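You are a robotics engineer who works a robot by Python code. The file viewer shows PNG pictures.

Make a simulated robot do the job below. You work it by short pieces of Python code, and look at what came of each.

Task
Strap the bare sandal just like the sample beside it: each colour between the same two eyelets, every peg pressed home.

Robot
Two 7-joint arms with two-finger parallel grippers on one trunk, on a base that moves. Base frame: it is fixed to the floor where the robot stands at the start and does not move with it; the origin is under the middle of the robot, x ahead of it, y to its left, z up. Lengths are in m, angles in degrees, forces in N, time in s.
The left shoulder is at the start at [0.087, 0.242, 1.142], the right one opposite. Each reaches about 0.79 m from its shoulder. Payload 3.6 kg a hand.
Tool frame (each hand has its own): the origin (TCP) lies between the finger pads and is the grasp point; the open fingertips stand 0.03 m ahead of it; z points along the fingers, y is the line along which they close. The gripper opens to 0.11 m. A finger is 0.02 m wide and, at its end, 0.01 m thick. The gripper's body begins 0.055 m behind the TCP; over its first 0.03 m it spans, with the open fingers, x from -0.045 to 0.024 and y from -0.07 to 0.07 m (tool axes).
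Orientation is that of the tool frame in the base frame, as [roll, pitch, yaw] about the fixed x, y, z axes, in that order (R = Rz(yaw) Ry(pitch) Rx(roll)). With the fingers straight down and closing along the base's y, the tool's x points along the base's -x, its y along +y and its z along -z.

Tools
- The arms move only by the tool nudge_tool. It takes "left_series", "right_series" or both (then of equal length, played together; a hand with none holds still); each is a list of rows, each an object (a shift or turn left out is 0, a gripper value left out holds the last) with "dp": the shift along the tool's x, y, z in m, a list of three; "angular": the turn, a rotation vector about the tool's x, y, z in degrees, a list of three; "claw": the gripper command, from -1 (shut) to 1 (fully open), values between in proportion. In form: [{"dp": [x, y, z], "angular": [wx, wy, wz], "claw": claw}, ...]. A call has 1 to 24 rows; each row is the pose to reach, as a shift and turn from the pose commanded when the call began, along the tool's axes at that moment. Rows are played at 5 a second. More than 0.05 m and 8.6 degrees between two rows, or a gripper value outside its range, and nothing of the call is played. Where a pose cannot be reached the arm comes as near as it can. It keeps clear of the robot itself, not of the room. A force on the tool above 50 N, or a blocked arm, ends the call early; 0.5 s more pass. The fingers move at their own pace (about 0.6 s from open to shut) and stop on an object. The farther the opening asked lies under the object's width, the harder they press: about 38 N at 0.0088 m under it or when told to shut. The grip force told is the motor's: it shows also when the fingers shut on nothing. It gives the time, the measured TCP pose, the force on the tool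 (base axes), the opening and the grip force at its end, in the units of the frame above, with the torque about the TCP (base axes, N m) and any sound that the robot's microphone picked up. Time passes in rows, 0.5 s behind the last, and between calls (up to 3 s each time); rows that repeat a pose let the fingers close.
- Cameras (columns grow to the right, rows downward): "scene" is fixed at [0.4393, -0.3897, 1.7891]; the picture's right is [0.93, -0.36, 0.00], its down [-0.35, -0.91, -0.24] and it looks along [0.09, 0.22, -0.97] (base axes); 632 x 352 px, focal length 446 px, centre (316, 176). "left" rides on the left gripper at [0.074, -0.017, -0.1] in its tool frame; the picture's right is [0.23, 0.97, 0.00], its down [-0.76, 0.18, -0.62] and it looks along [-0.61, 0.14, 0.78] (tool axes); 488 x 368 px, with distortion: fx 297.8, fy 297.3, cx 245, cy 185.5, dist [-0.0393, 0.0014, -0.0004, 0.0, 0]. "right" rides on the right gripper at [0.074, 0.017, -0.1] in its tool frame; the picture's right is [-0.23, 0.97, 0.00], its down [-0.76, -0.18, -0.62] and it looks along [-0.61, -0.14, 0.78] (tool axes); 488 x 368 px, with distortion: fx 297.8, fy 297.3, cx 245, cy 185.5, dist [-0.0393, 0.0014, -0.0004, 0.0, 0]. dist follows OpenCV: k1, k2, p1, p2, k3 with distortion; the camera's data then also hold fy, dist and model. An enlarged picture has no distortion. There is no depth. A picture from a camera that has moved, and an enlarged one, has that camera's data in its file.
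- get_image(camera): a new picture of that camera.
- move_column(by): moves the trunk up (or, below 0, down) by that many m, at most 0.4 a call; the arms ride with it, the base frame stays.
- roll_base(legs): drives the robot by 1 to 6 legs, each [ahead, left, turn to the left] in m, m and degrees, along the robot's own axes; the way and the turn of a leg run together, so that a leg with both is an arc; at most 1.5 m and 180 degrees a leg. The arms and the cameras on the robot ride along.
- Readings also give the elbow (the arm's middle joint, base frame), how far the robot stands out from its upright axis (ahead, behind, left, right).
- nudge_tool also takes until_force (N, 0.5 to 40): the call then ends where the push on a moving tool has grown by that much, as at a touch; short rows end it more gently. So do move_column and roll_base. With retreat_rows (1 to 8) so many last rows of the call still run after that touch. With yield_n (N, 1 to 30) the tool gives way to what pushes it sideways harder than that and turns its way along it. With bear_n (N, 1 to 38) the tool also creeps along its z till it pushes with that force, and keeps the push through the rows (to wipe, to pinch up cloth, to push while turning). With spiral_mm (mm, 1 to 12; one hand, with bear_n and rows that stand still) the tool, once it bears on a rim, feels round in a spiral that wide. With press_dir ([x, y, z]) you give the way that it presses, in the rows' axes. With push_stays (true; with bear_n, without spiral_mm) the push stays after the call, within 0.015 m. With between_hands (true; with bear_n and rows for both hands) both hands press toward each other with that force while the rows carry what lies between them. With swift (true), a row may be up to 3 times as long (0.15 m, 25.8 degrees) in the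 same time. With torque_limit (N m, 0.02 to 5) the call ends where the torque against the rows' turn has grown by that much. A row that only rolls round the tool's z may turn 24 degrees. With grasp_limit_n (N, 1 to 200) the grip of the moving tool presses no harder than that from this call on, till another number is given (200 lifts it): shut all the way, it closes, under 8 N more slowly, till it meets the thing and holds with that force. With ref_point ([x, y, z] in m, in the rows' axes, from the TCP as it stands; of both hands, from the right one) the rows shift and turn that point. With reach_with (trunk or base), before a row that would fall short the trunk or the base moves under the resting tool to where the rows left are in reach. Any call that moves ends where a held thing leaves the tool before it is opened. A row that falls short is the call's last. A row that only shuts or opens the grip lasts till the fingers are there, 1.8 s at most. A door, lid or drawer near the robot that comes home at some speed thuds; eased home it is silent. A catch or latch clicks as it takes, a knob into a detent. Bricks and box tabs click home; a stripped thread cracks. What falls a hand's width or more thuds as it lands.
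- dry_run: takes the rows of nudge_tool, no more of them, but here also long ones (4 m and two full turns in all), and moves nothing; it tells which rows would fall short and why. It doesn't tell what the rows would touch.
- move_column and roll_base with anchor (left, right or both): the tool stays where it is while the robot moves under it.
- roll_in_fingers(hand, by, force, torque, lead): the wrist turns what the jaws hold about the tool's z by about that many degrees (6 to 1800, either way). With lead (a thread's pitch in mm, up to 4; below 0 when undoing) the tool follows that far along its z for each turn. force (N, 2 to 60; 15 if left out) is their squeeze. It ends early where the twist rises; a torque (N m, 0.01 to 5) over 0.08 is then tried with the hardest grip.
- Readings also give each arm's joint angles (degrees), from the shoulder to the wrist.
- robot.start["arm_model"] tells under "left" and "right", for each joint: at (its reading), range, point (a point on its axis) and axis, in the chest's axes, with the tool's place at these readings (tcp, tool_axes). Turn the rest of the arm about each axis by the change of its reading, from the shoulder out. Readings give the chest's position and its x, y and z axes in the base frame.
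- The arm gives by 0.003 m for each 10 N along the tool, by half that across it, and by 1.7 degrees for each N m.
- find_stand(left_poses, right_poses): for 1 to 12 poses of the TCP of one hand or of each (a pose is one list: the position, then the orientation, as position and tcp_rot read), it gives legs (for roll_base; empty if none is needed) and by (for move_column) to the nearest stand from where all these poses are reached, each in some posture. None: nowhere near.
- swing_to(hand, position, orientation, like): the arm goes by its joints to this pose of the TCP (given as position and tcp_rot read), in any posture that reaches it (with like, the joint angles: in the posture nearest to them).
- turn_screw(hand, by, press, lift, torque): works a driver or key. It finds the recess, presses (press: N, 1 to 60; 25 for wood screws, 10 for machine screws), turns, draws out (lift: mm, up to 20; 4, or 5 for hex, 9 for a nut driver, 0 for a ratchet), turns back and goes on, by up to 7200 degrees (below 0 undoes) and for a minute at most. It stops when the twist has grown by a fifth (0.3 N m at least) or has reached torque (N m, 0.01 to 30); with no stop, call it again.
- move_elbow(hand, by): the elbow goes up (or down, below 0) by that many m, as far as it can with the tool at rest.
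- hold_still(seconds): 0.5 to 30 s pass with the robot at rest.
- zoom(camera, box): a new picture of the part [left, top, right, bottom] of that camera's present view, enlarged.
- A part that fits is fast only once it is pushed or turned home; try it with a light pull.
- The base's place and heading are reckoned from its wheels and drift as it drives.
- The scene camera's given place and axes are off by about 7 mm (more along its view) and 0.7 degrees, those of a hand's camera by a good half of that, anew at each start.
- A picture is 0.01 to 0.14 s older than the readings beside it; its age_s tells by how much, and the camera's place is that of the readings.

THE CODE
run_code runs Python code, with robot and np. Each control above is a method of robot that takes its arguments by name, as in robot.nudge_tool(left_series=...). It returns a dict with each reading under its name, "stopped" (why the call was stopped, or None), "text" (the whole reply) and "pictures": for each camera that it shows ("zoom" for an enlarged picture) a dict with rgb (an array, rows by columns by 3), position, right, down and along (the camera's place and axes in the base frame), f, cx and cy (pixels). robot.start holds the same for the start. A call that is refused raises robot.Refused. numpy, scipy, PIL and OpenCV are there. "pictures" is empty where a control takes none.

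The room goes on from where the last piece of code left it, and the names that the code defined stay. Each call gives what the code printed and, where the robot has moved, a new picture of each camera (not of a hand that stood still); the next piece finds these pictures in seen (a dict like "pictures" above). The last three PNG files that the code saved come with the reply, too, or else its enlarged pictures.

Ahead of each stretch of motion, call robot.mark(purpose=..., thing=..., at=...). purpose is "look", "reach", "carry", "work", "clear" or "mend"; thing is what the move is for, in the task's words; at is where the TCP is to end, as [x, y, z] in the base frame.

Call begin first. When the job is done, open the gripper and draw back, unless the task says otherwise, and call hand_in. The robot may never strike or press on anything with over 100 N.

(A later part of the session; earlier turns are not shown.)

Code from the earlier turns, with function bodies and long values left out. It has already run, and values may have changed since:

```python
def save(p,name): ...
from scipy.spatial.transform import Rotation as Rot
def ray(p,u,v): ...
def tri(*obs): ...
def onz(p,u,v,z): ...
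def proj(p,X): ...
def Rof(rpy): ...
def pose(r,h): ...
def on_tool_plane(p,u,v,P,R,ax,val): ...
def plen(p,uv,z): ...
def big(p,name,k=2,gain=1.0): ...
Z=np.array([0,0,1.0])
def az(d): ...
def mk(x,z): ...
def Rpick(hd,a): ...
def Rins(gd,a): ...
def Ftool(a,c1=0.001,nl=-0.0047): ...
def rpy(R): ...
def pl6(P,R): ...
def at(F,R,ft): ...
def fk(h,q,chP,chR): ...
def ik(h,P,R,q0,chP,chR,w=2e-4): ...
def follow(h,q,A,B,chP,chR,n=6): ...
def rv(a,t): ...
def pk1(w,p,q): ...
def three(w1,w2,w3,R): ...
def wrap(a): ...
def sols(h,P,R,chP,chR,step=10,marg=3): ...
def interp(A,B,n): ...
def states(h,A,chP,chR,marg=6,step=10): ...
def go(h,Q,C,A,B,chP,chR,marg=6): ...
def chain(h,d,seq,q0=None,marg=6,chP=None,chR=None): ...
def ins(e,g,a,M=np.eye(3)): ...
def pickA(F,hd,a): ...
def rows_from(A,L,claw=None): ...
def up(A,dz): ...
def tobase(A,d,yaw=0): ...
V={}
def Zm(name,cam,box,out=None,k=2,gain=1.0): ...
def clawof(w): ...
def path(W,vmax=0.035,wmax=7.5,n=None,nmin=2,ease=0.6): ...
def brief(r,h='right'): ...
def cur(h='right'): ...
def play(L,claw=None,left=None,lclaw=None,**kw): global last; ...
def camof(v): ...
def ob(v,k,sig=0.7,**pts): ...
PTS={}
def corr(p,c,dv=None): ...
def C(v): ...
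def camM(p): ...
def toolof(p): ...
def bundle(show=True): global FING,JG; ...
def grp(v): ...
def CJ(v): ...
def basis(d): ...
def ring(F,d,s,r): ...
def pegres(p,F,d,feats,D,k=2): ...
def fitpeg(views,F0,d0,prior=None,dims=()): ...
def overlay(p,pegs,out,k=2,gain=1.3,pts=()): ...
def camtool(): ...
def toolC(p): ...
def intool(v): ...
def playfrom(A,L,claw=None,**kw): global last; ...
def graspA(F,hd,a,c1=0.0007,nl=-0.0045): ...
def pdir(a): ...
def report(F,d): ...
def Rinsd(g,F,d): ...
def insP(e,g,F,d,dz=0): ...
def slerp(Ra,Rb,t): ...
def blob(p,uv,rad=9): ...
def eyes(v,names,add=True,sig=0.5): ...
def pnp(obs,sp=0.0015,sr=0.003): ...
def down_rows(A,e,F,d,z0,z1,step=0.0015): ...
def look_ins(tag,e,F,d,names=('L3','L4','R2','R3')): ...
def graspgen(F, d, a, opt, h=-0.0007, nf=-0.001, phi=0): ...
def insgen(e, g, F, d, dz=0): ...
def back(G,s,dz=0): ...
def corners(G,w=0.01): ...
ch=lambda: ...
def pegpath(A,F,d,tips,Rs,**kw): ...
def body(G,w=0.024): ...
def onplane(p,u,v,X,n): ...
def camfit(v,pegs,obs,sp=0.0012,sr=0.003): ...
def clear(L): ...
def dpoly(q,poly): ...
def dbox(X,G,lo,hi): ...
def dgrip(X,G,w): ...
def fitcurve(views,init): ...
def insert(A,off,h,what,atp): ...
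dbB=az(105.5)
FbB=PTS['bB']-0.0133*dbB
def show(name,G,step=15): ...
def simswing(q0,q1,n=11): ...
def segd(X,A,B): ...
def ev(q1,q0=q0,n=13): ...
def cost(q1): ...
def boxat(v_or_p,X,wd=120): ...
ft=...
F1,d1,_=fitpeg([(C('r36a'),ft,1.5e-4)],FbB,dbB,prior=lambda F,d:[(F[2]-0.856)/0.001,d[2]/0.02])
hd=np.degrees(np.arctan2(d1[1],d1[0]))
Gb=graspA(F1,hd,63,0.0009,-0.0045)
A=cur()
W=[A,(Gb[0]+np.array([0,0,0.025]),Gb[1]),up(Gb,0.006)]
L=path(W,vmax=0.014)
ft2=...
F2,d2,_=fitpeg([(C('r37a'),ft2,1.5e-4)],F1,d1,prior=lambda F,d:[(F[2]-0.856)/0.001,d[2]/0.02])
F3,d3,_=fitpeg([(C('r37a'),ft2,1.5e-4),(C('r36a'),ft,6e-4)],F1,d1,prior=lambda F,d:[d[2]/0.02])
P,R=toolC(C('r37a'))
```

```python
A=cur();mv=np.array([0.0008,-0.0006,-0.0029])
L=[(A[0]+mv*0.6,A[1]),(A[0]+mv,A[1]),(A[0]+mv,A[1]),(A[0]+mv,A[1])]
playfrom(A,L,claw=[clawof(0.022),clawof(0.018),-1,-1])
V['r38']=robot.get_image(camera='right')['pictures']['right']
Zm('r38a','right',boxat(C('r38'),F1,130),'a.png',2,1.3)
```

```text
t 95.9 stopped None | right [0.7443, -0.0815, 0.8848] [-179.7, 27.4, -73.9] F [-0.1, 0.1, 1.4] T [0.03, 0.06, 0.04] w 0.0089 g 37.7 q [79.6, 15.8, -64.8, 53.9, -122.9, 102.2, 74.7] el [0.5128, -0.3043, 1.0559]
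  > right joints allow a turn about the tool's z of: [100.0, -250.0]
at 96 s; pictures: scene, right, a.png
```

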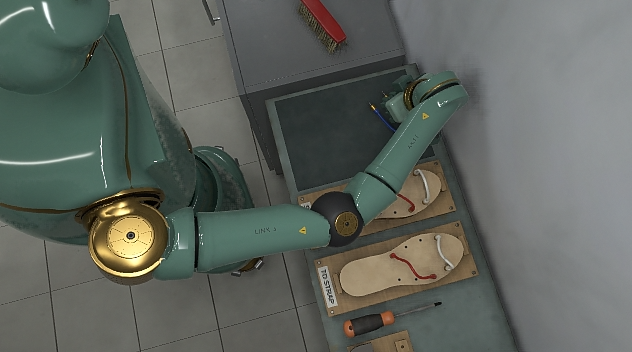

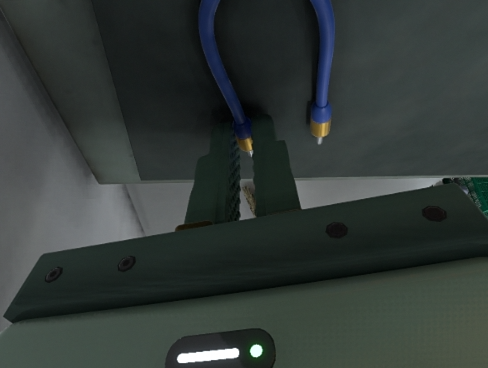

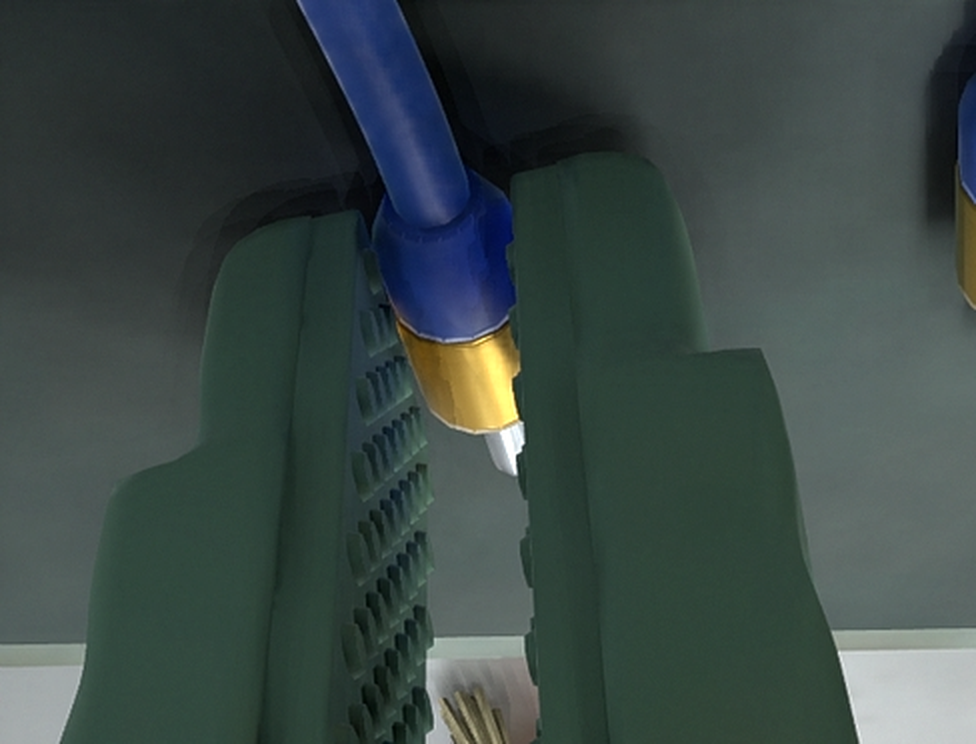

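```python
ft3={'cs':[(396,324),(428,408)],'ps':[(485,434),(498,465)],'r0':[(432,414),(450,429),(480,434),(510,427)],'r1':[(398,318),(416,336),(445,343),(474,340),(500,329)],'tip':[(512,476)]}
P,R=toolC(C('r38a'));F0=R.T@(F3-P);d0=R.T@d3;print('from world',F0,d0);report(F0,d0)
Fh,dh,_=fitpeg([(intool('r38a'),ft3,1.5e-4)],F0,d0,prior=lambda F,d:[F[1]/0.0002,d[1]/0.01,(F[0]-F0[0])/0.001,(F[2]-F0[2])/0.001,(d[0]-d0[0])/0.03]);report(Fh,dh)
overlay(intool('r38a'),[(Fh,dh)],'b.png')
c=ch()
for g in(-170,-160,-180):
    Ib=insgen(PTS['R1'],g,Fh,dh);print(g,Ib[0].round(3),Rot.from_matrix(Ib[1]).as_euler('xyz',degrees=True).round(1))
    B=body(Ib,0.01);print({k:(v[:,0].min().round(3),v[:,1].min().round(3),v[:,2].min().round(3)) for k,v in B.items()})
    S=sols('right',Ib[0],Ib[1],c['chP'],c['chR'],step=15)
    for q,e in S: print('   ',q.round(0),e.round(2))
```

```text
from world [-0.0092  0.0002  0.0362] [-0.8876 -0.001   0.4606]
a 62.6  side tilt -0.1 | +x corner h -19.7 n -3.2 | -x corner h -2.4 n 5.8
F [-0.0087 -0.0002  0.0358] d [-0.8982 -0.0086  0.4396] az -179.5 el 26.1 sd mm [0.58 0.14 0.94] deg [0.6 0.5] rms [0.1] {}
a 63.9  side tilt -0.5 | +x corner h -19.0 n -2.9 | -x corner h -1.6 n 5.6
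-170 [ 0.572 -0.441  0.91 ] [178.9 -63.9  11.2]
{'fing': (np.float64(0.592), np.float64(-0.453), np.float64(0.888)), 'rail': (np.float64(0.477), np.float64(-0.504), np.float64(0.91)), 'box': (np.float64(0.424), np.float64(-0.489), np.float64(0.901)), 'cam': (np.float64(0.482), np.float64(-0.491), np.float64(1.012)), 'wrist': (np.float64(0.346), np.float64(-0.529), np.float64(0.936))}
    [ -32.   51.   32.  124. -130.   33.  -10.] [ 0.12 -0.5   1.  ]
    [ -22.   40.   33.  124. -130.   47.  -25.] [ 0.12 -0.46  0.94]
    [ -13.   30.   35.  124. -135.   62.  -39.] [ 0.14 -0.41  0.9 ]
    [  -5.   20.   40.  124. -142.   76.  -51.] [ 0.17 -0.36  0.87]
    [   4.   10.   45.  124. -151.   91.  -64.] [ 0.21 -0.32  0.85]
    [  14.    2.   52.  124.   85. -106.  168.] [ 0.26 -0.27  0.84]
    [  25.   -6.   60.  124.   86. -121.  167.] [ 0.31 -0.24  0.85]
    [  36.  -11.   70.  124.   87. -135.  165.] [ 0.36 -0.21  0.87]
    [  49.  -14.   80.  124.   88. -150.  164.] [ 0.42 -0.19  0.91]
    [  49.  -14.   80.  124.  144.  150. -140.] [ 0.42 -0.19  0.91]
    [  99.   -4.  122.  124.   35. -149.  104.] [ 0.53 -0.25  1.13]
    [ 99.  -4. 122. 124.  92. 149. 161.] [ 0.53 -0.25  1.13]
    [ 109.    4.  130.  124.   13. -135.   80.] [ 0.53 -0.29  1.18]
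    [109.   4. 130. 124.  93. 135. 160.] [ 0.53 -0.29  1.18]
    [ 119.   13.  137.  124.   -4. -120.   60.] [ 0.51 -0.33  1.22]
    [119.  13. 137. 124.  94. 120. 159.] [ 0.51 -0.33  1.22]
    [ 128.   23.  142.  124.  -18. -105.   44.] [ 0.48 -0.38  1.26]
    [128.  23. 142. 124.  95. 105. 157.] [ 0.48 -0.38  1.26]
    [-35. 136. -32. 124. -39. -76.  16.] [ 0.39 -0.47  1.28]
    [-35. 136. -32. 124.  99.  76. 154.] [ 0.39 -0.47  1.28]
    [-25. 126. -32. 124. -46. -61.   3.] [ 0.34 -0.51  1.27]
    [-25. 126. -32. 124. 102.  61. 151.] [ 0.34 -0.51  1.27]
    [-10. 115. -37. 124. -50. -47. -10.] [ 0.28 -0.53  1.25]
    [-10. 115. -37. 124. 106.  47. 146.] [ 0.28 -0.53  1.25]
    [ 16. 106. -54. 124. -49. -33. -26.] [ 0.23 -0.55  1.21]
    [ 16. 106. -54. 124. 114.  33. 137.] [ 0.23 -0.55  1.21]
    [ 69. 102. -98. 124. -38. -20. -52.] [ 0.19 -0.55  1.17]
    [ 69. 102. -98. 124. 132.  20. 118.] [ 0.19 -0.55  1.17]
    [ 115.  108. -134.  124.    5.  -14. -106.] [ 0.15 -0.55  1.11]
    [ -44.   62.   34.  124.   49.  -21. -154.] [ 0.13 -0.53  1.05]
    [ -44.   62.   34.  124. -141.   21.   15.] [ 0.13 -0.53  1.05]
-160 [ 0.573 -0.446  0.91 ] [178.9 -63.9  21.2]
{'fing': (np.float64(0.589), np.float64(-0.453), np.float64(0.888)), 'rail': (np.float64(0.474), np.float64(-0.521), np.float64(0.91)), 'box': (np.float64(0.428), np.float64(-0.517), np.float64(0.901)), 'cam': (np.float64(0.488), np.float64(-0.509), np.float64(1.012)), 'wrist': (np.float64(0.355), np.float64(-0.562), np.float64(0.936))}
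    [-28.  50.  34. 118.  96. -40. 159.] [ 0.12 -0.49  0.99]
    [ -28.   50.   34.  118. -105.   40.  -42.] [ 0.12 -0.49  0.99]
    [-18.  40.  35. 118.  96. -56. 161.] [ 0.13 -0.46  0.94]
    [ -18.   40.   35.  118. -114.   56.  -49.] [ 0.13 -0.46  0.94]
    [ -9.  30.  38. 118.  95. -72. 162.] [ 0.16 -0.41  0.9 ]
    [  -9.   30.   38.  118. -124.   72.  -57.] [ 0.16 -0.41  0.9 ]
    [  0.  21.  43. 118.  96. -88. 164.] [ 0.19 -0.37  0.87]
    [   0.   21.   43.  118. -135.   88.  -67.] [ 0.19 -0.37  0.87]
    [   9.   12.   49.  118.   97. -104.  166.] [ 0.23 -0.33  0.85]
    [   9.   12.   49.  118. -148.  104.  -79.] [ 0.23 -0.33  0.85]
    [  19.    4.   56.  118.   98. -120.  168.] [ 0.28 -0.29  0.85]
    [  42.   -6.   73.  118.  147.  160. -143.] [ 0.39 -0.24  0.89]
    [ 101.    3.  122.  118.   27. -155.  100.] [ 0.53 -0.28  1.14]
    [101.   3. 122. 118.  75. 155. 148.] [ 0.53 -0.28  1.14]
    [ 111.   10.  130.  118.    0. -135.   74.] [ 0.52 -0.32  1.19]
    [111.  10. 130. 118.  80. 135. 154.] [ 0.52 -0.32  1.19]
    [ 121.   19.  136.  118.  -19. -117.   55.] [ 0.5  -0.36  1.23]
    [121.  19. 136. 118.  82. 117. 157.] [ 0.5  -0.36  1.23]
    [ 130.   28.  141.  118.  -34. -101.   41.] [ 0.46 -0.4   1.26]
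    [130.  28. 141. 118.  84. 101. 159.] [ 0.46 -0.4   1.26]
    [-41. 142. -36. 118. -47. -85.  29.] [ 0.42 -0.45  1.28]
    [-41. 142. -36. 118.  84.  85. 160.] [ 0.42 -0.45  1.28]
    [-32. 132. -34. 118. -58. -69.  20.] [ 0.37 -0.48  1.28]
    [-32. 132. -34. 118.  85.  69. 162.] [ 0.37 -0.48  1.28]
    [-20. 122. -34. 118. -68. -53.  11.] [ 0.32 -0.52  1.27]
    [-20. 122. -34. 118.  84.  53. 163.] [ 0.32 -0.52  1.27]
    [ -4. 112. -41. 118. -77. -38.   5.] [ 0.26 -0.54  1.24]
    [ -4. 112. -41. 118.  83.  38. 166.] [ 0.26 -0.54  1.24]
    [ 28. 104. -63. 118. -89. -22.   1.] [ 0.22 -0.55  1.2 ]
    [  83.  103. -108.  118. -116.   -7.   14.] [ 0.18 -0.55  1.15]
    [-59.  70.  44. 118. 111. -10. 141.] [ 0.15 -0.54  1.1 ]
    [-59.  70.  44. 118. -74.  10. -44.] [ 0.15 -0.54  1.1 ]
    [ 121.  110. -136.  118.  111.  -10.  141.] [ 0.15 -0.54  1.1 ]
    [ 121.  110. -136.  118.  -74.   10.  -44.] [ 0.15 -0.54  1.1 ]
    [-40.  61.  35. 118.  99. -25. 155.] [ 0.13 -0.52  1.04]
    [-40.  61.  35. 118. -94.  25. -38.] [ 0.13 -0.52  1.04]
-180 [ 0.571 -0.436  0.91 ] [178.9 -63.9   1.2]
{'fing': (np.float64(0.594), np.float64(-0.452), np.float64(0.888)), 'rail': (np.float64(0.484), np.float64(-0.485), np.float64(0.91)), 'box': (np.float64(0.425), np.float64(-0.459), np.float64(0.901)), 'cam': (np.float64(0.477), np.float64(-0.475), np.float64(1.012)), 'wrist': (np.float64(0.343), np.float64(-0.494), np.float64(0.936))}
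    [ -33.   54.   27.  130.   34.  -37. -135.] [ 0.12 -0.5   1.01]
    [ -24.   42.   28.  130.   48.  -46. -153.] [ 0.12 -0.46  0.95]
    [ -24.   42.   28.  130. -155.   46.    3.] [ 0.12 -0.46  0.95]
    [ -16.   31.   30.  130.   57.  -56. -166.] [ 0.13 -0.42  0.91]
    [ -16.   31.   30.  130. -153.   56.  -16.] [ 0.13 -0.42  0.91]
    [  -8.   20.   34.  130. -154.   68.  -32.] [ 0.15 -0.36  0.87]
    [  -0.    9.   40.  130. -158.   80.  -47.] [ 0.18 -0.31  0.85]
    [  19.   -9.   54.  130.   71. -105.  167.] [ 0.28 -0.22  0.84]
    [  30.  -15.   64.  130.   72. -116.  161.] [ 0.34 -0.19  0.86]
    [  43.  -20.   75.  130.   71. -127.  155.] [ 0.39 -0.16  0.9 ]
    [  43.  -20.   75.  130.  161.  127. -115.] [ 0.39 -0.16  0.9 ]
    [  84.  -17.  112.  130.   52. -142.  123.] [ 0.51 -0.18  1.05]
    [  84.  -17.  112.  130.  121.  142. -168.] [ 0.51 -0.18  1.05]
    [  96.  -11.  122.  130.   39. -138.  106.] [ 0.53 -0.21  1.11]
    [ 107.   -4.  131.  130.   25. -130.   86.] [ 0.53 -0.24  1.17]
    [ 116.    6.  138.  130.   11. -120.   68.] [ 0.52 -0.29  1.21]
    [116.   6. 138. 130. 108. 120. 165.] [ 0.52 -0.29  1.21]
    [ 125.   16.  144.  130.   -2. -109.   50.] [ 0.5  -0.34  1.25]
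    [125.  16. 144. 130. 108. 109. 160.] [ 0.5  -0.34  1.25]
    [-40. 142. -29. 130. -19. -85.  18.] [ 0.42 -0.45  1.28]
    [-40. 142. -29. 130. 112.  85. 149.] [ 0.42 -0.45  1.28]
    [-31. 130. -27. 130. -25. -72.   2.] [ 0.37 -0.49  1.28]
    [-31. 130. -27. 130. 115.  72. 142.] [ 0.37 -0.49  1.28]
    [-20. 119. -29. 130. -27. -60. -13.] [ 0.31 -0.52  1.26]
    [-20. 119. -29. 130. 120.  60. 134.] [ 0.31 -0.52  1.26]
    [ -2. 108. -39. 130. -26. -49. -31.] [ 0.26 -0.55  1.22]
    [ -2. 108. -39. 130. 128.  49. 123.] [ 0.26 -0.55  1.22]
    [ 45. 100. -77. 130. -20. -40. -52.] [ 0.21 -0.55  1.18]
    [ 45. 100. -77. 130. 140.  40. 107.] [ 0.21 -0.55  1.18]
    [ 108.  104. -132.  130.   -5.  -34.  -79.] [ 0.17 -0.55  1.12]
    [ 108.  104. -132.  130.  157.   34.   84.] [ 0.17 -0.55  1.12]
    [ -46.   66.   31.  130.   15.  -33. -109.] [ 0.14 -0.53  1.07]
at 96 s; pictures: b.png
```

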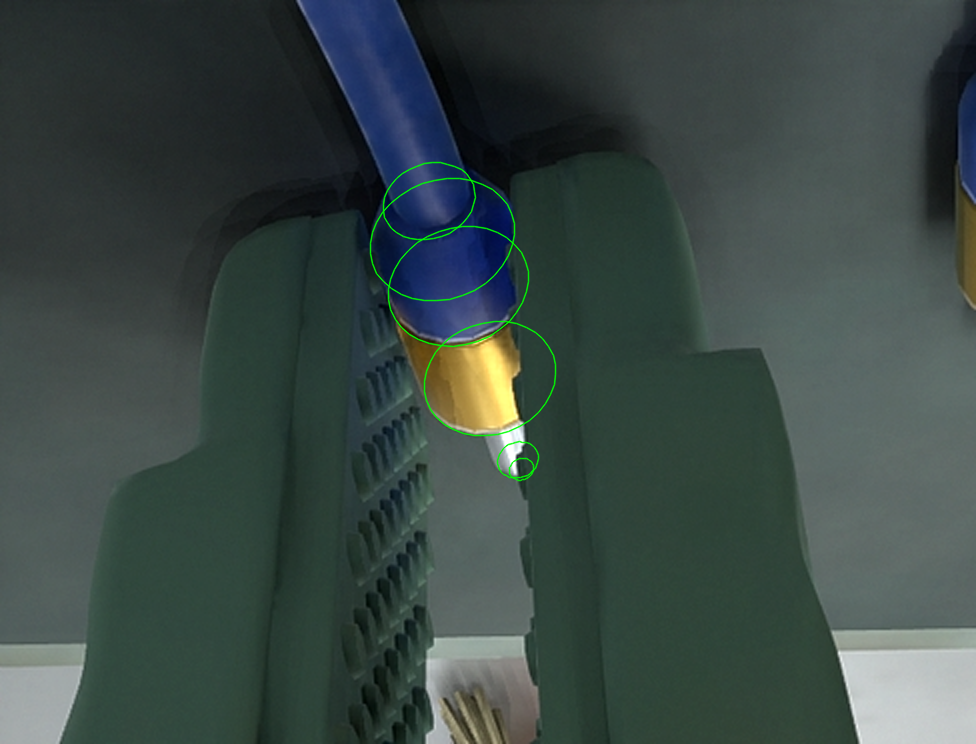

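```python
for k,v in list(globals().items()):
    if isinstance(v,np.ndarray) and v.shape==(36,3): print(k,v[0].round(3),v[-1].round(3),v[:,2].max().round(3))
Ib=insgen(PTS['R1'],-170,Fh,dh);A=cur()
H=up(Ib,0.0136+0.022)
W=[A,(A[0]+np.array([-0.012,-0.003,0.075]),A[1]),(np.array([0.675,-0.20,1.07]),slerp(A[1],Ib[1],0.3)),(np.array([0.60,-0.37,1.07]),slerp(A[1],Ib[1],0.72)),(Ib[0]+np.array([-0.004,0,0.085]),Ib[1]),H]
L=path(W,vmax=0.042,wmax=7.8);print(len(L),np.degrees(Rot.from_matrix(A[1].T@Ib[1]).magnitude()));clear(L)
for X in L[::2]+[L[-1]]:
    B=body(X,0.01);print(X[0].round(3),'tip',(X[0]+X[1]@(Fh+dh*0.0136)).round(3),{k:v[:,2].min().round(3).item() for k,v in B.items()},'wrist',(X[0]-0.19*X[1][:,2]).round(2))
chain('right',None,[(i,X) for i,X in enumerate(W[1:])],**ch())
if len(L)<=24: print(robot.dry_run(right_series=rows_from(A,L))['text'][:900])
```

```text
SR [ 0.647 -0.423  0.9  ] [ 0.661 -0.454  0.909] 0.96
27 117.69817032323564
wall 0.838 ymin -0.529
[ 0.743 -0.082  0.899] tip [ 0.733 -0.045  0.872] {'fing': 0.867, 'rail': 0.933, 'box': 0.984, 'cam': 0.944, 'wrist': 1.011} wrist [ 0.77 -0.17  1.07]
[ 0.737 -0.083  0.937] tip [ 0.727 -0.046  0.909] {'fing': 0.905, 'rail': 0.97, 'box': 1.022, 'cam': 0.981, 'wrist': 1.048} wrist [ 0.76 -0.17  1.11]
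[ 0.728 -0.088  0.976] tip [ 0.718 -0.052  0.949] {'fing': 0.944, 'rail': 1.01, 'box': 1.061, 'cam': 1.022, 'wrist': 1.089} wrist [ 0.75 -0.17  1.15]
[ 0.711 -0.117  1.021] tip [ 0.702 -0.084  0.99 ] {'fing': 0.987, 'rail': 1.055, 'box': 1.103, 'cam': 1.078, 'wrist': 1.14} wrist [ 0.72 -0.19  1.2 ]
[ 0.69  -0.167  1.06 ] tip [ 0.682 -0.139  1.023] {'fing': 1.025, 'rail': 1.095, 'box': 1.132, 'cam': 1.131, 'wrist': 1.185} wrist [ 0.67 -0.22  1.24]
[ 0.668 -0.215  1.07 ] tip [ 0.664 -0.192  1.029] {'fing': 1.035, 'rail': 1.105, 'box': 1.132, 'cam': 1.154, 'wrist': 1.195} wrist [ 0.63 -0.25  1.25]
[ 0.646 -0.264  1.07 ] tip [ 0.646 -0.245  1.027] {'fing': 1.034, 'rail': 1.097, 'box': 1.12, 'cam': 1.165, 'wrist': 1.188} wrist [ 0.58 -0.28  1.25]
[ 0.625 -0.313  1.07 ] tip [ 0.63  -0.299  1.026] {'fing': 1.034, 'rail': 1.089, 'box': 1.107, 'cam': 1.174, 'wrist': 1.176} wrist [ 0.53 -0.33  1.23]
[ 0.606 -0.356  1.07 ] tip [ 0.617 -0.346  1.026] {'fing': 1.036, 'rail': 1.082, 'box': 1.094, 'cam': 1.181, 'wrist': 1.16} wrist [ 0.49 -0.37  1.22]
[ 0.59  -0.391  1.065] tip [ 0.608 -0.384  1.022] {'fing': 1.034, 'rail': 1.071, 'box': 1.075, 'cam': 1.176, 'wrist': 1.133} wrist [ 0.45 -0.4   1.19]
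[ 0.576 -0.423  1.04 ] tip [ 0.6   -0.417  1.001] {'fing': 1.014, 'rail': 1.042, 'box': 1.038, 'cam': 1.146, 'wrist': 1.084} wrist [ 0.42 -0.44  1.14]
[ 0.568 -0.439  1.01 ] tip [ 0.596 -0.434  0.972] {'fing': 0.987, 'rail': 1.01, 'box': 1.001, 'cam': 1.111, 'wrist': 1.038} wrist [ 0.4  -0.47  1.1 ]
[ 0.568 -0.441  0.979] tip [ 0.596 -0.436  0.942] {'fing': 0.956, 'rail': 0.978, 'box': 0.969, 'cam': 1.08, 'wrist': 1.005} wrist [ 0.4  -0.47  1.06]
[ 0.572 -0.441  0.946] tip [ 0.599 -0.436  0.909] {'fing': 0.923, 'rail': 0.946, 'box': 0.936, 'cam': 1.047, 'wrist': 0.972} wrist [ 0.4  -0.47  1.03]
[ 0.572 -0.441  0.946] tip [ 0.599 -0.436  0.909] {'fing': 0.923, 'rail': 0.946, 'box': 0.936, 'cam': 1.047, 'wrist': 0.972} wrist [ 0.4  -0.47  1.03]
    0 10 18 [  84.   19.  -62.   63. -125.  111.   78.]
    1 8 69 [  94.   43.  -62.   99. -136.  123.   62.]
    2 4 190 [  29.   68.    6.  133. -149.  107.   21.]
    3 4 288 [ -22.   47.   44.  132. -130.   59.  -18.]
    4 4 301 [ -24.   45.   37.  128. -131.   49.  -19.]
at 96 s; pictures: none, as the robot has not moved
```

```python
L=path(W,vmax=0.047,wmax=8.2,n=23,ease=0.35);print(len(L))
assert len(L)<=24
dr=robot.dry_run(right_series=rows_from(A,L))['text'];print(dr[:900])
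if dr.startswith('every row'):
    robot.mark(purpose='carry',thing='blue strap, first peg to the right heel eyelet',at=[float(x) for x in Ib[0]])
    playfrom(A,L)
    V['r39']=robot.get_image(camera='right')['pictures']['right'];V['l39']=robot.get_image(camera='left')['pictures']['left']
    big(V['r39'],'r.png',2,1.1)
    Zm('l39a','left',[150,125,230,185],'a.png',2,1.2)
```

```text
24
every row is in reach
t 101.2 stopped None | right [0.5723, -0.4387, 0.9489] [178.5, -63.6, 11.3] F [-0.1, 0.5, -0.3] T [-0.01, 0.02, 0.02] w 0.0089 g 38.3 q [109.5, 110.9, -120.7, 129.5, -154.4, 18.6, 41.4] el [0.14, -0.5419, 1.1144]
  > right joints allow a turn about the tool's z of: [200.0, -220.0]
at 101 s; pictures: scene, right, r.png, a.png
```

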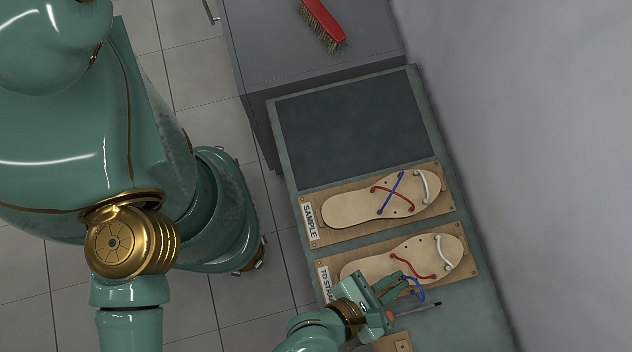

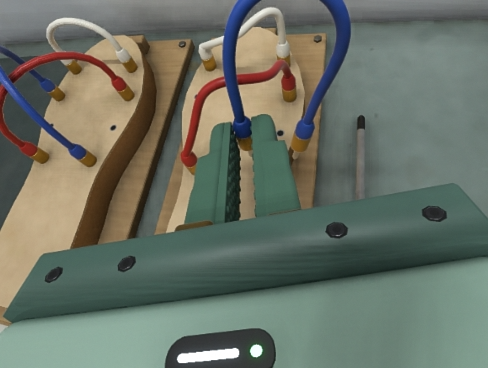

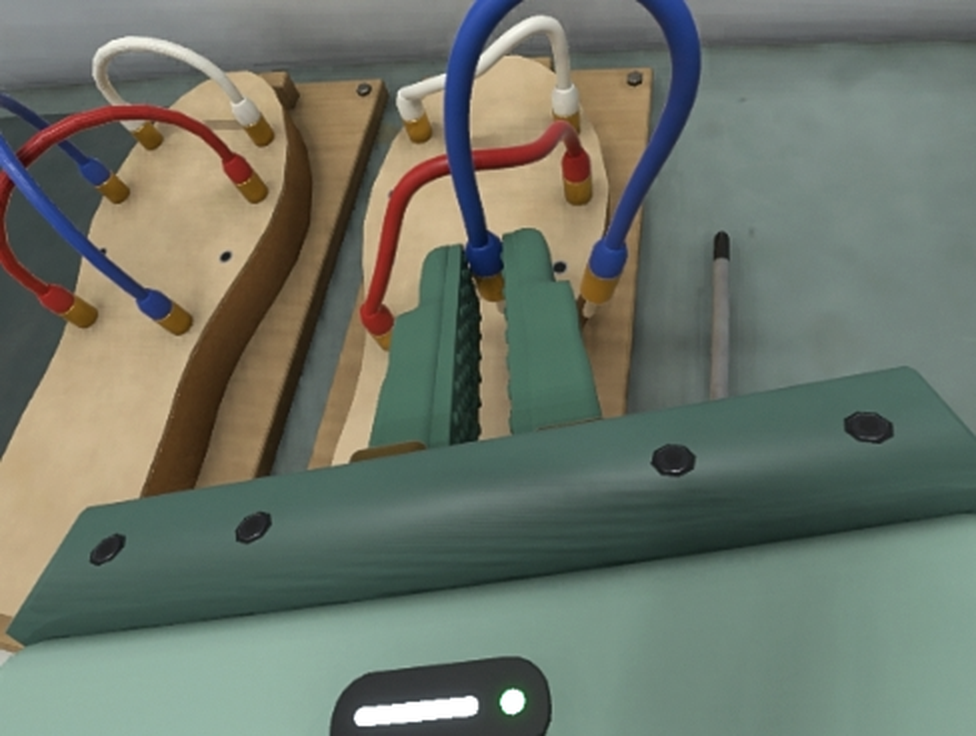

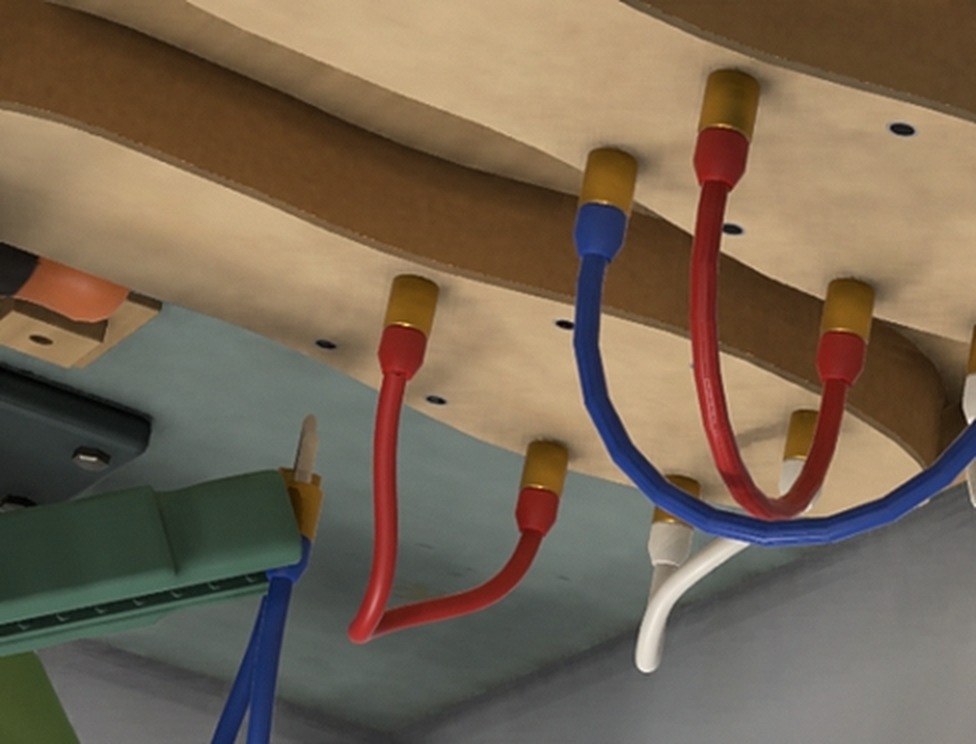

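```python
P,R=toolC(C('r39'));Fw=P+R@Fh;dw=R@dh;print(Fw,dw,Fw+dw*0.0136-PTS['R1'])
Zm('l39b','left',boxat(C('l39'),Fw+dw*0.012,32),'a.png',2,1.3)
Zm('r39a','right',boxat(C('r39'),Fw,100),'b.png',2,1.4)
overlay(C('l39b'),[(Fw,dw)],'c.png',pts=[PTS['R1'],PTS['R2']])
print(robot.dry_run(right_series=rows_from(cur(),interp(cur(),up(Ib,-0.005),6)))['text'][:600])
```

```text
[ 0.5998 -0.433   0.9233] [-0.0072 -0.0034 -1.    ] [0.0003 0.0031 0.0228]
every row is in reach
at 101 s; pictures: scene, a.png, b.png, c.png
```

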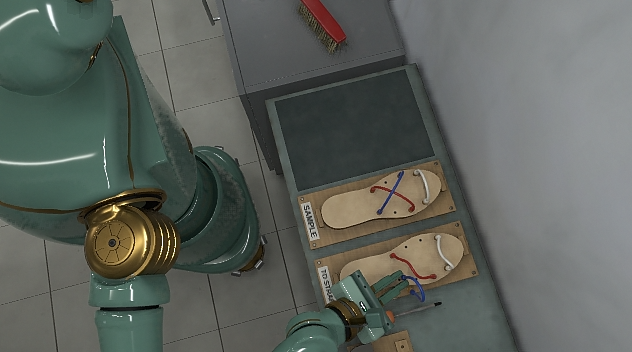

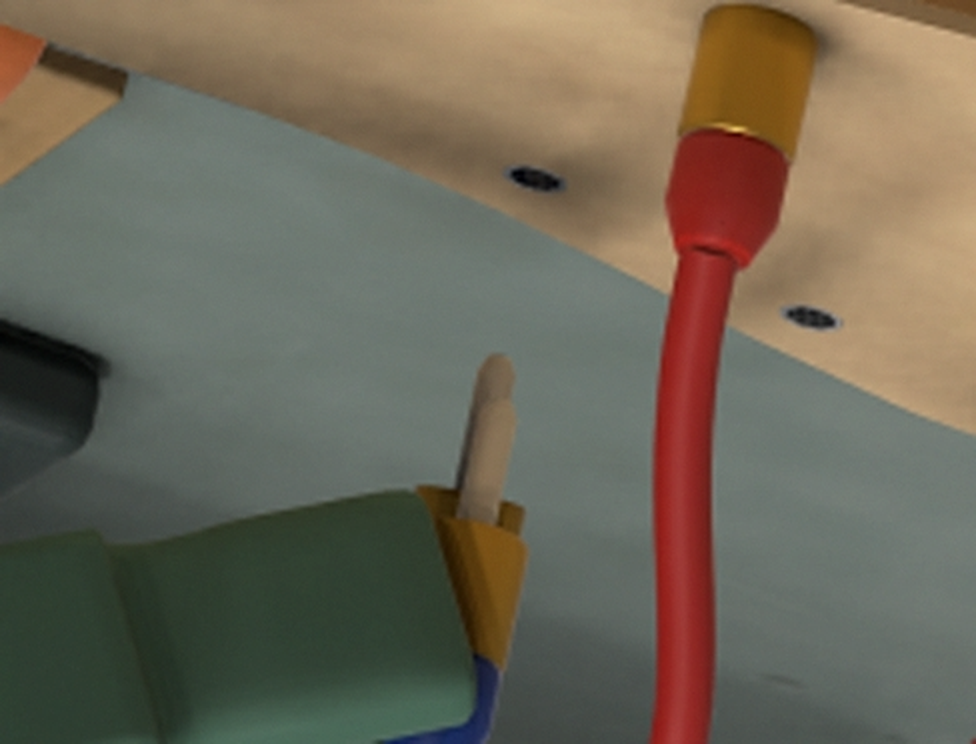

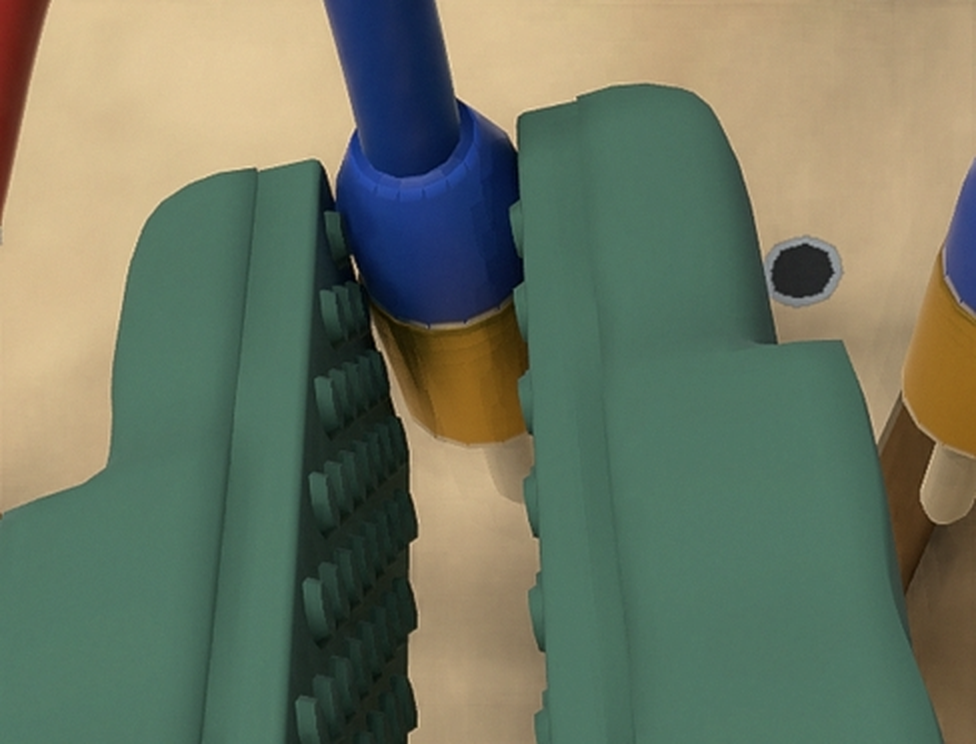

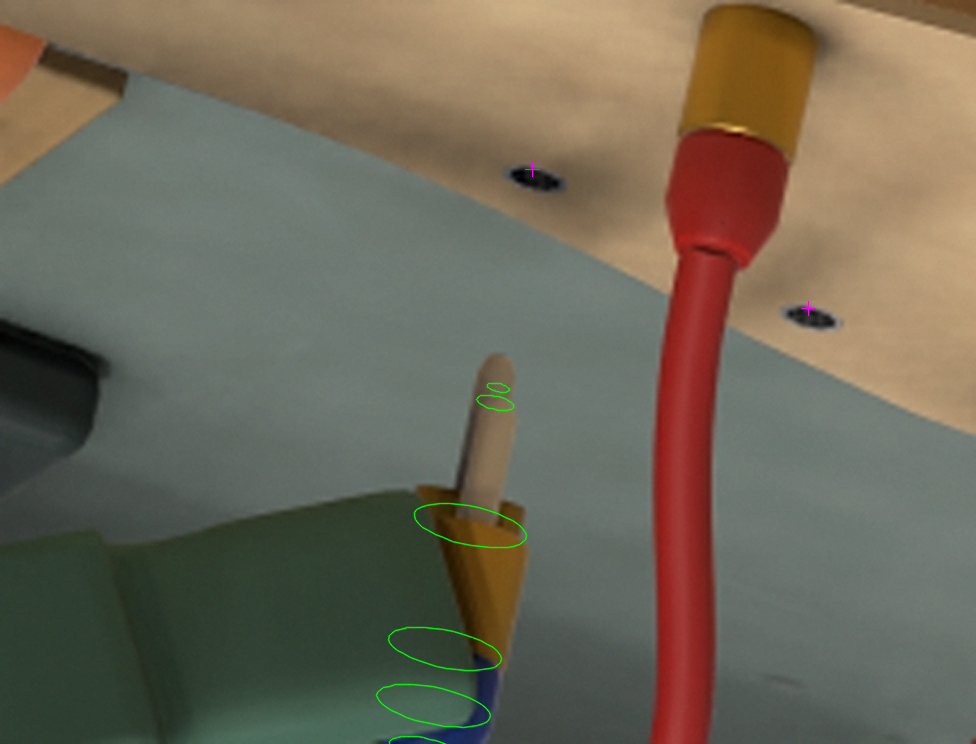

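```python
print([k for k in PTS])
Zm('r39b','right',[40,100,130,168],'a.png',2,1.2)
for n in PTS:
    uv=proj(C('r39b'),PTS[n])
    if 0<uv[0]<488 and 0<uv[1]<368: print(n,uv*2)
e=eyes('l39b',['R1','R2'],add=False)
e2=eyes('l39a',['R1','R2','L2'],add=False)
e3=eyes('r39a',['R2'],add=False)
```

```text
['L1', 'L2', 'L3', 'L4', 'R1', 'R2', 'R3', 'R4', 'bA', 'bB', 'rA', 'rB', 'sL2', 'sR2', 'wA', 'wB', 'bL', 'bR']
sL2 [122.5031 290.6394]
sR2 [796.0255 313.6854]
R1 [267.9  89.9] off mm [0.3 1.1] size mm [4.9 2.3]
R2 [405.4 158.9] off mm [0.3 0.9] size mm [4.8 2.1]
R1 [163.  172.3] off mm [0.2 1.1] size mm [4.7 2.4]
R2 [218.  200.1] off mm [0.2 1. ] size mm [4.8 1.9]
R2 [400.8 135.8] off mm [-0.2  0.1] size mm [4.7 4. ]
at 101 s; pictures: a.png
```

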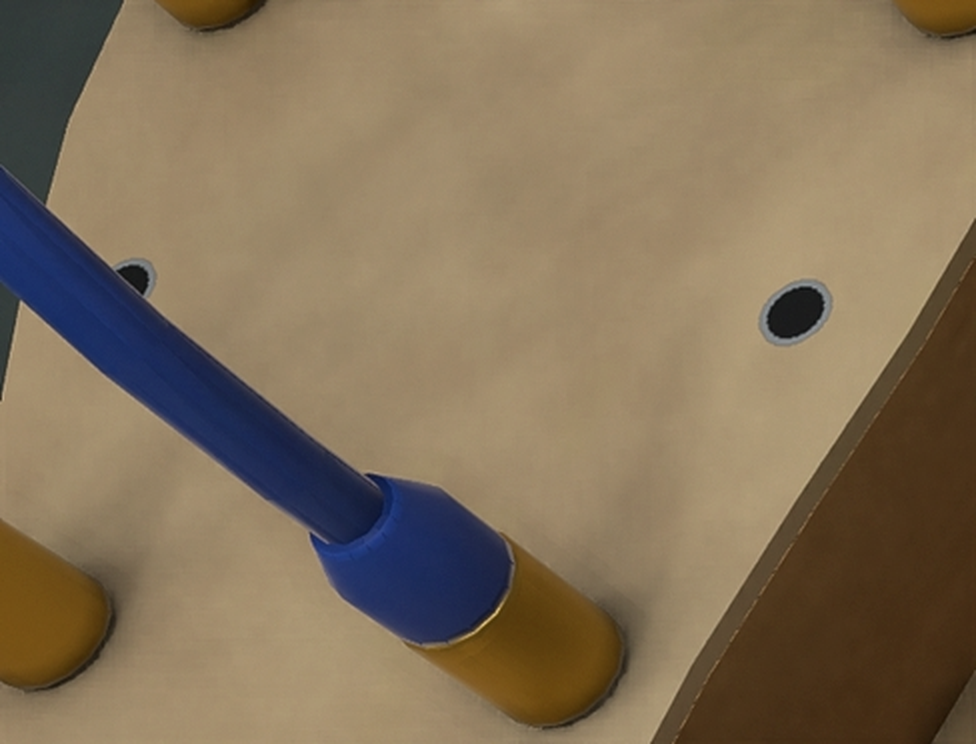

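```python
pnp([('l39b','R1',e['R1'],1.0),('l39b','R2',e['R2'],1.0),('l39a','L2',(565/2,324/2),1.0)])
P,R=pnp([('r39a','R2',e3['R2'],0.7),('r39b','sR2',(795/2,312/2),0.7)])
fr={'cs':[(370,315),(410,415)],'r0':[(415,420),(440,440),(480,447),(520,437)],'r1':[(368,295),(395,318),(430,327),(468,323),(505,306)],'r3':[(362,182),(400,198),(445,187),(474,152)],'ps':[(484,450),(500,488)]}
fl={'ps':[(478,415),(460,515),(517,425),(499,520)],'cs':[(527,548),(503,665)],'r0':[(455,519),(490,524),(520,537)],'tip':[(498,398)]}
Fw,dw,_=fitpeg([(CJ('r39a'),fr,1.5e-4),(CJ('l39b'),fl,2e-4)],P+R@Fh,R@dh,prior=lambda F,d:[(R.T@(F-P))[1]/0.0003])
Fh2,dh2=R.T@(Fw-P),R.T@dw;print(Fh2,dh2,Fh,dh);report(Fh2,dh2)
print('tip off mm',(Fw+dw*0.0136-PTS['R1'])*1e3)
print('free tip',tri((CJ('l39b'),498/2,353/2),(CJ('r39a'),943/2,524/2)))
overlay(CJ('r39a'),[(Fw,dw)],'a.png');overlay(CJ('l39b'),[(Fw,dw)],'b.png',pts=[PTS['R1']])
```

```text
jit [ 0.1 -0.2 -0.3] [ 0.04 -0.03  0.04] res [-0.3 -0.3 -0.1  0.2  0.9  0.1]
jit [ 0.1 -0.1 -0.2] [-0.02  0.02 -0.08] res [ 0.  -0.1 -0.   0.1]
F [ 0.5999 -0.4331  0.9235] d [ 0.0008  0.0043 -1.    ] az 79.5 el -89.8 sd mm [0.08 0.07 0.12] deg [0.3 0.4] rms [0.13, 0.16] {}
[-0.0083 -0.0002  0.0356] [-0.8933 -0.0154  0.4492] [-0.0087 -0.0002  0.0358] [-0.8982 -0.0086  0.4396]
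a 63.3  side tilt -0.9 | +x corner h -18.6 n -3.1 | -x corner h -1.3 n 5.7
tip off mm [ 0.544   3.1347 22.9022]
free tip (array([ 0.6045, -0.4577,  0.8957]), [0.0002, 0.0002])
at 101 s; pictures: a.png, b.png
```

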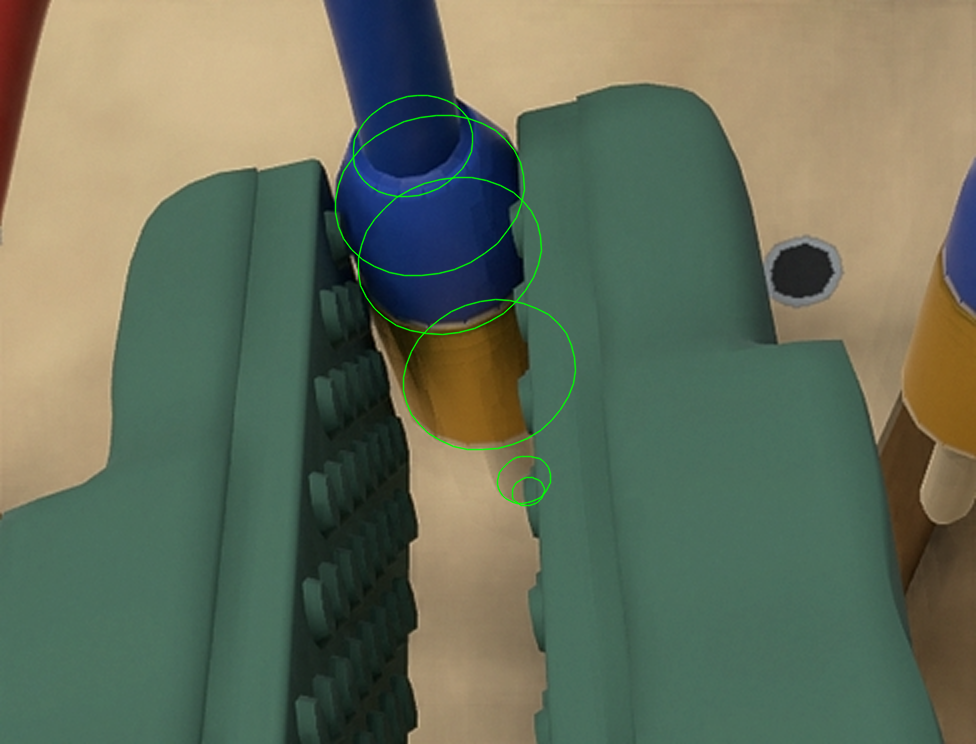

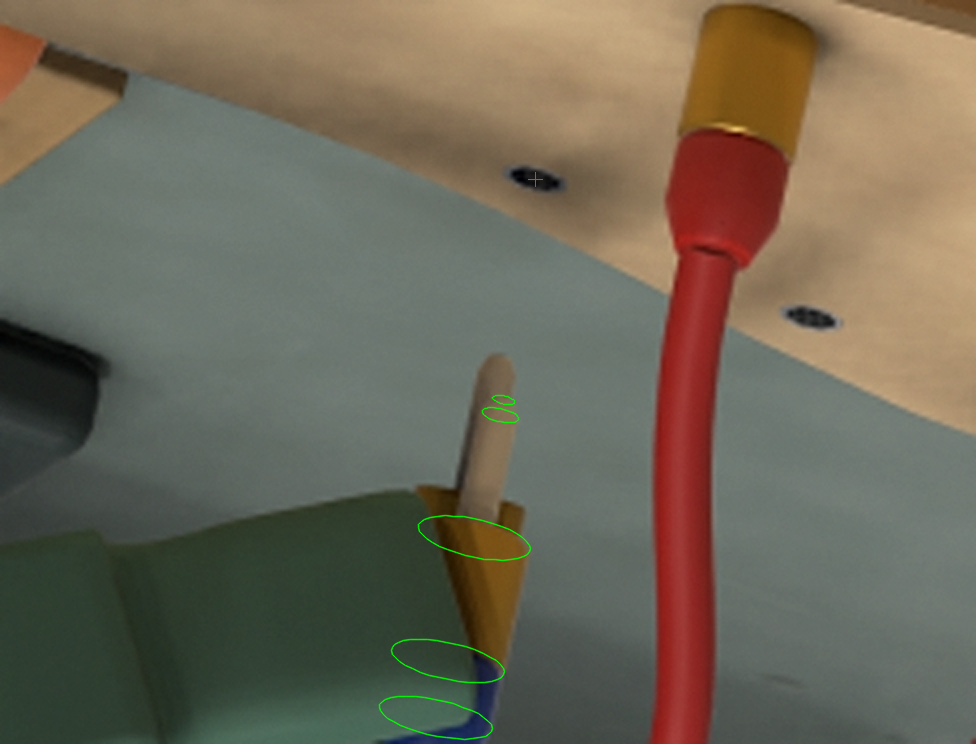

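```python
Fh,dh=Fh2,dh2
A=cur();o=np.array([-0.0005,-0.0031,0])
L=[(A[0]+o*0.8-0.004*Z,A[1]),(A[0]+o-0.011*Z,A[1]),(A[0]+o-0.0165*Z,A[1]),(A[0]+o-0.0187*Z,A[1]),(A[0]+o-0.0187*Z,A[1])]
playfrom(A,L)
V['r40']=robot.get_image(camera='right')['pictures']['right'];V['l40']=robot.get_image(camera='left')['pictures']['left']
P,R=toolC(C('r40'));Fw=P+R@Fh;dw=R@dh;print(Fw,dw,(Fw+dw*0.0136-PTS['R1'])*1e3)
Zm('l40a','left',boxat(C('l40'),Fw+dw*0.010,32),'a.png',2,1.3)
Zm('r40a','right',boxat(C('r40'),Fw+np.array([0.005,-0.008,0]),110),'b.png',2,1.4)
Zm('r40b','right',[30,70,130,145],'c.png',2,1.2)
```

```text
t 102.5 stopped None | right [0.569, -0.442, 0.929] [178.5, -63.4, 11.3] F [-0.6, 0.0, -0.7] T [0.01, 0.0, 0.01] w 0.0089 g 38.1 q [115.8, 111.6, -129.4, 127.3, -156.8, 16.9, 41.3] el [0.1346, -0.5413, 1.1008]
  > right joints allow a turn about the tool's z of: [200.0, -220.0]
[ 0.5978 -0.4383  0.9033] [-0.0012  0.003  -1.    ] [-1.6193 -2.078   2.758 ]
at 103 s; pictures: scene, right, a.png, b.png, c.png
```

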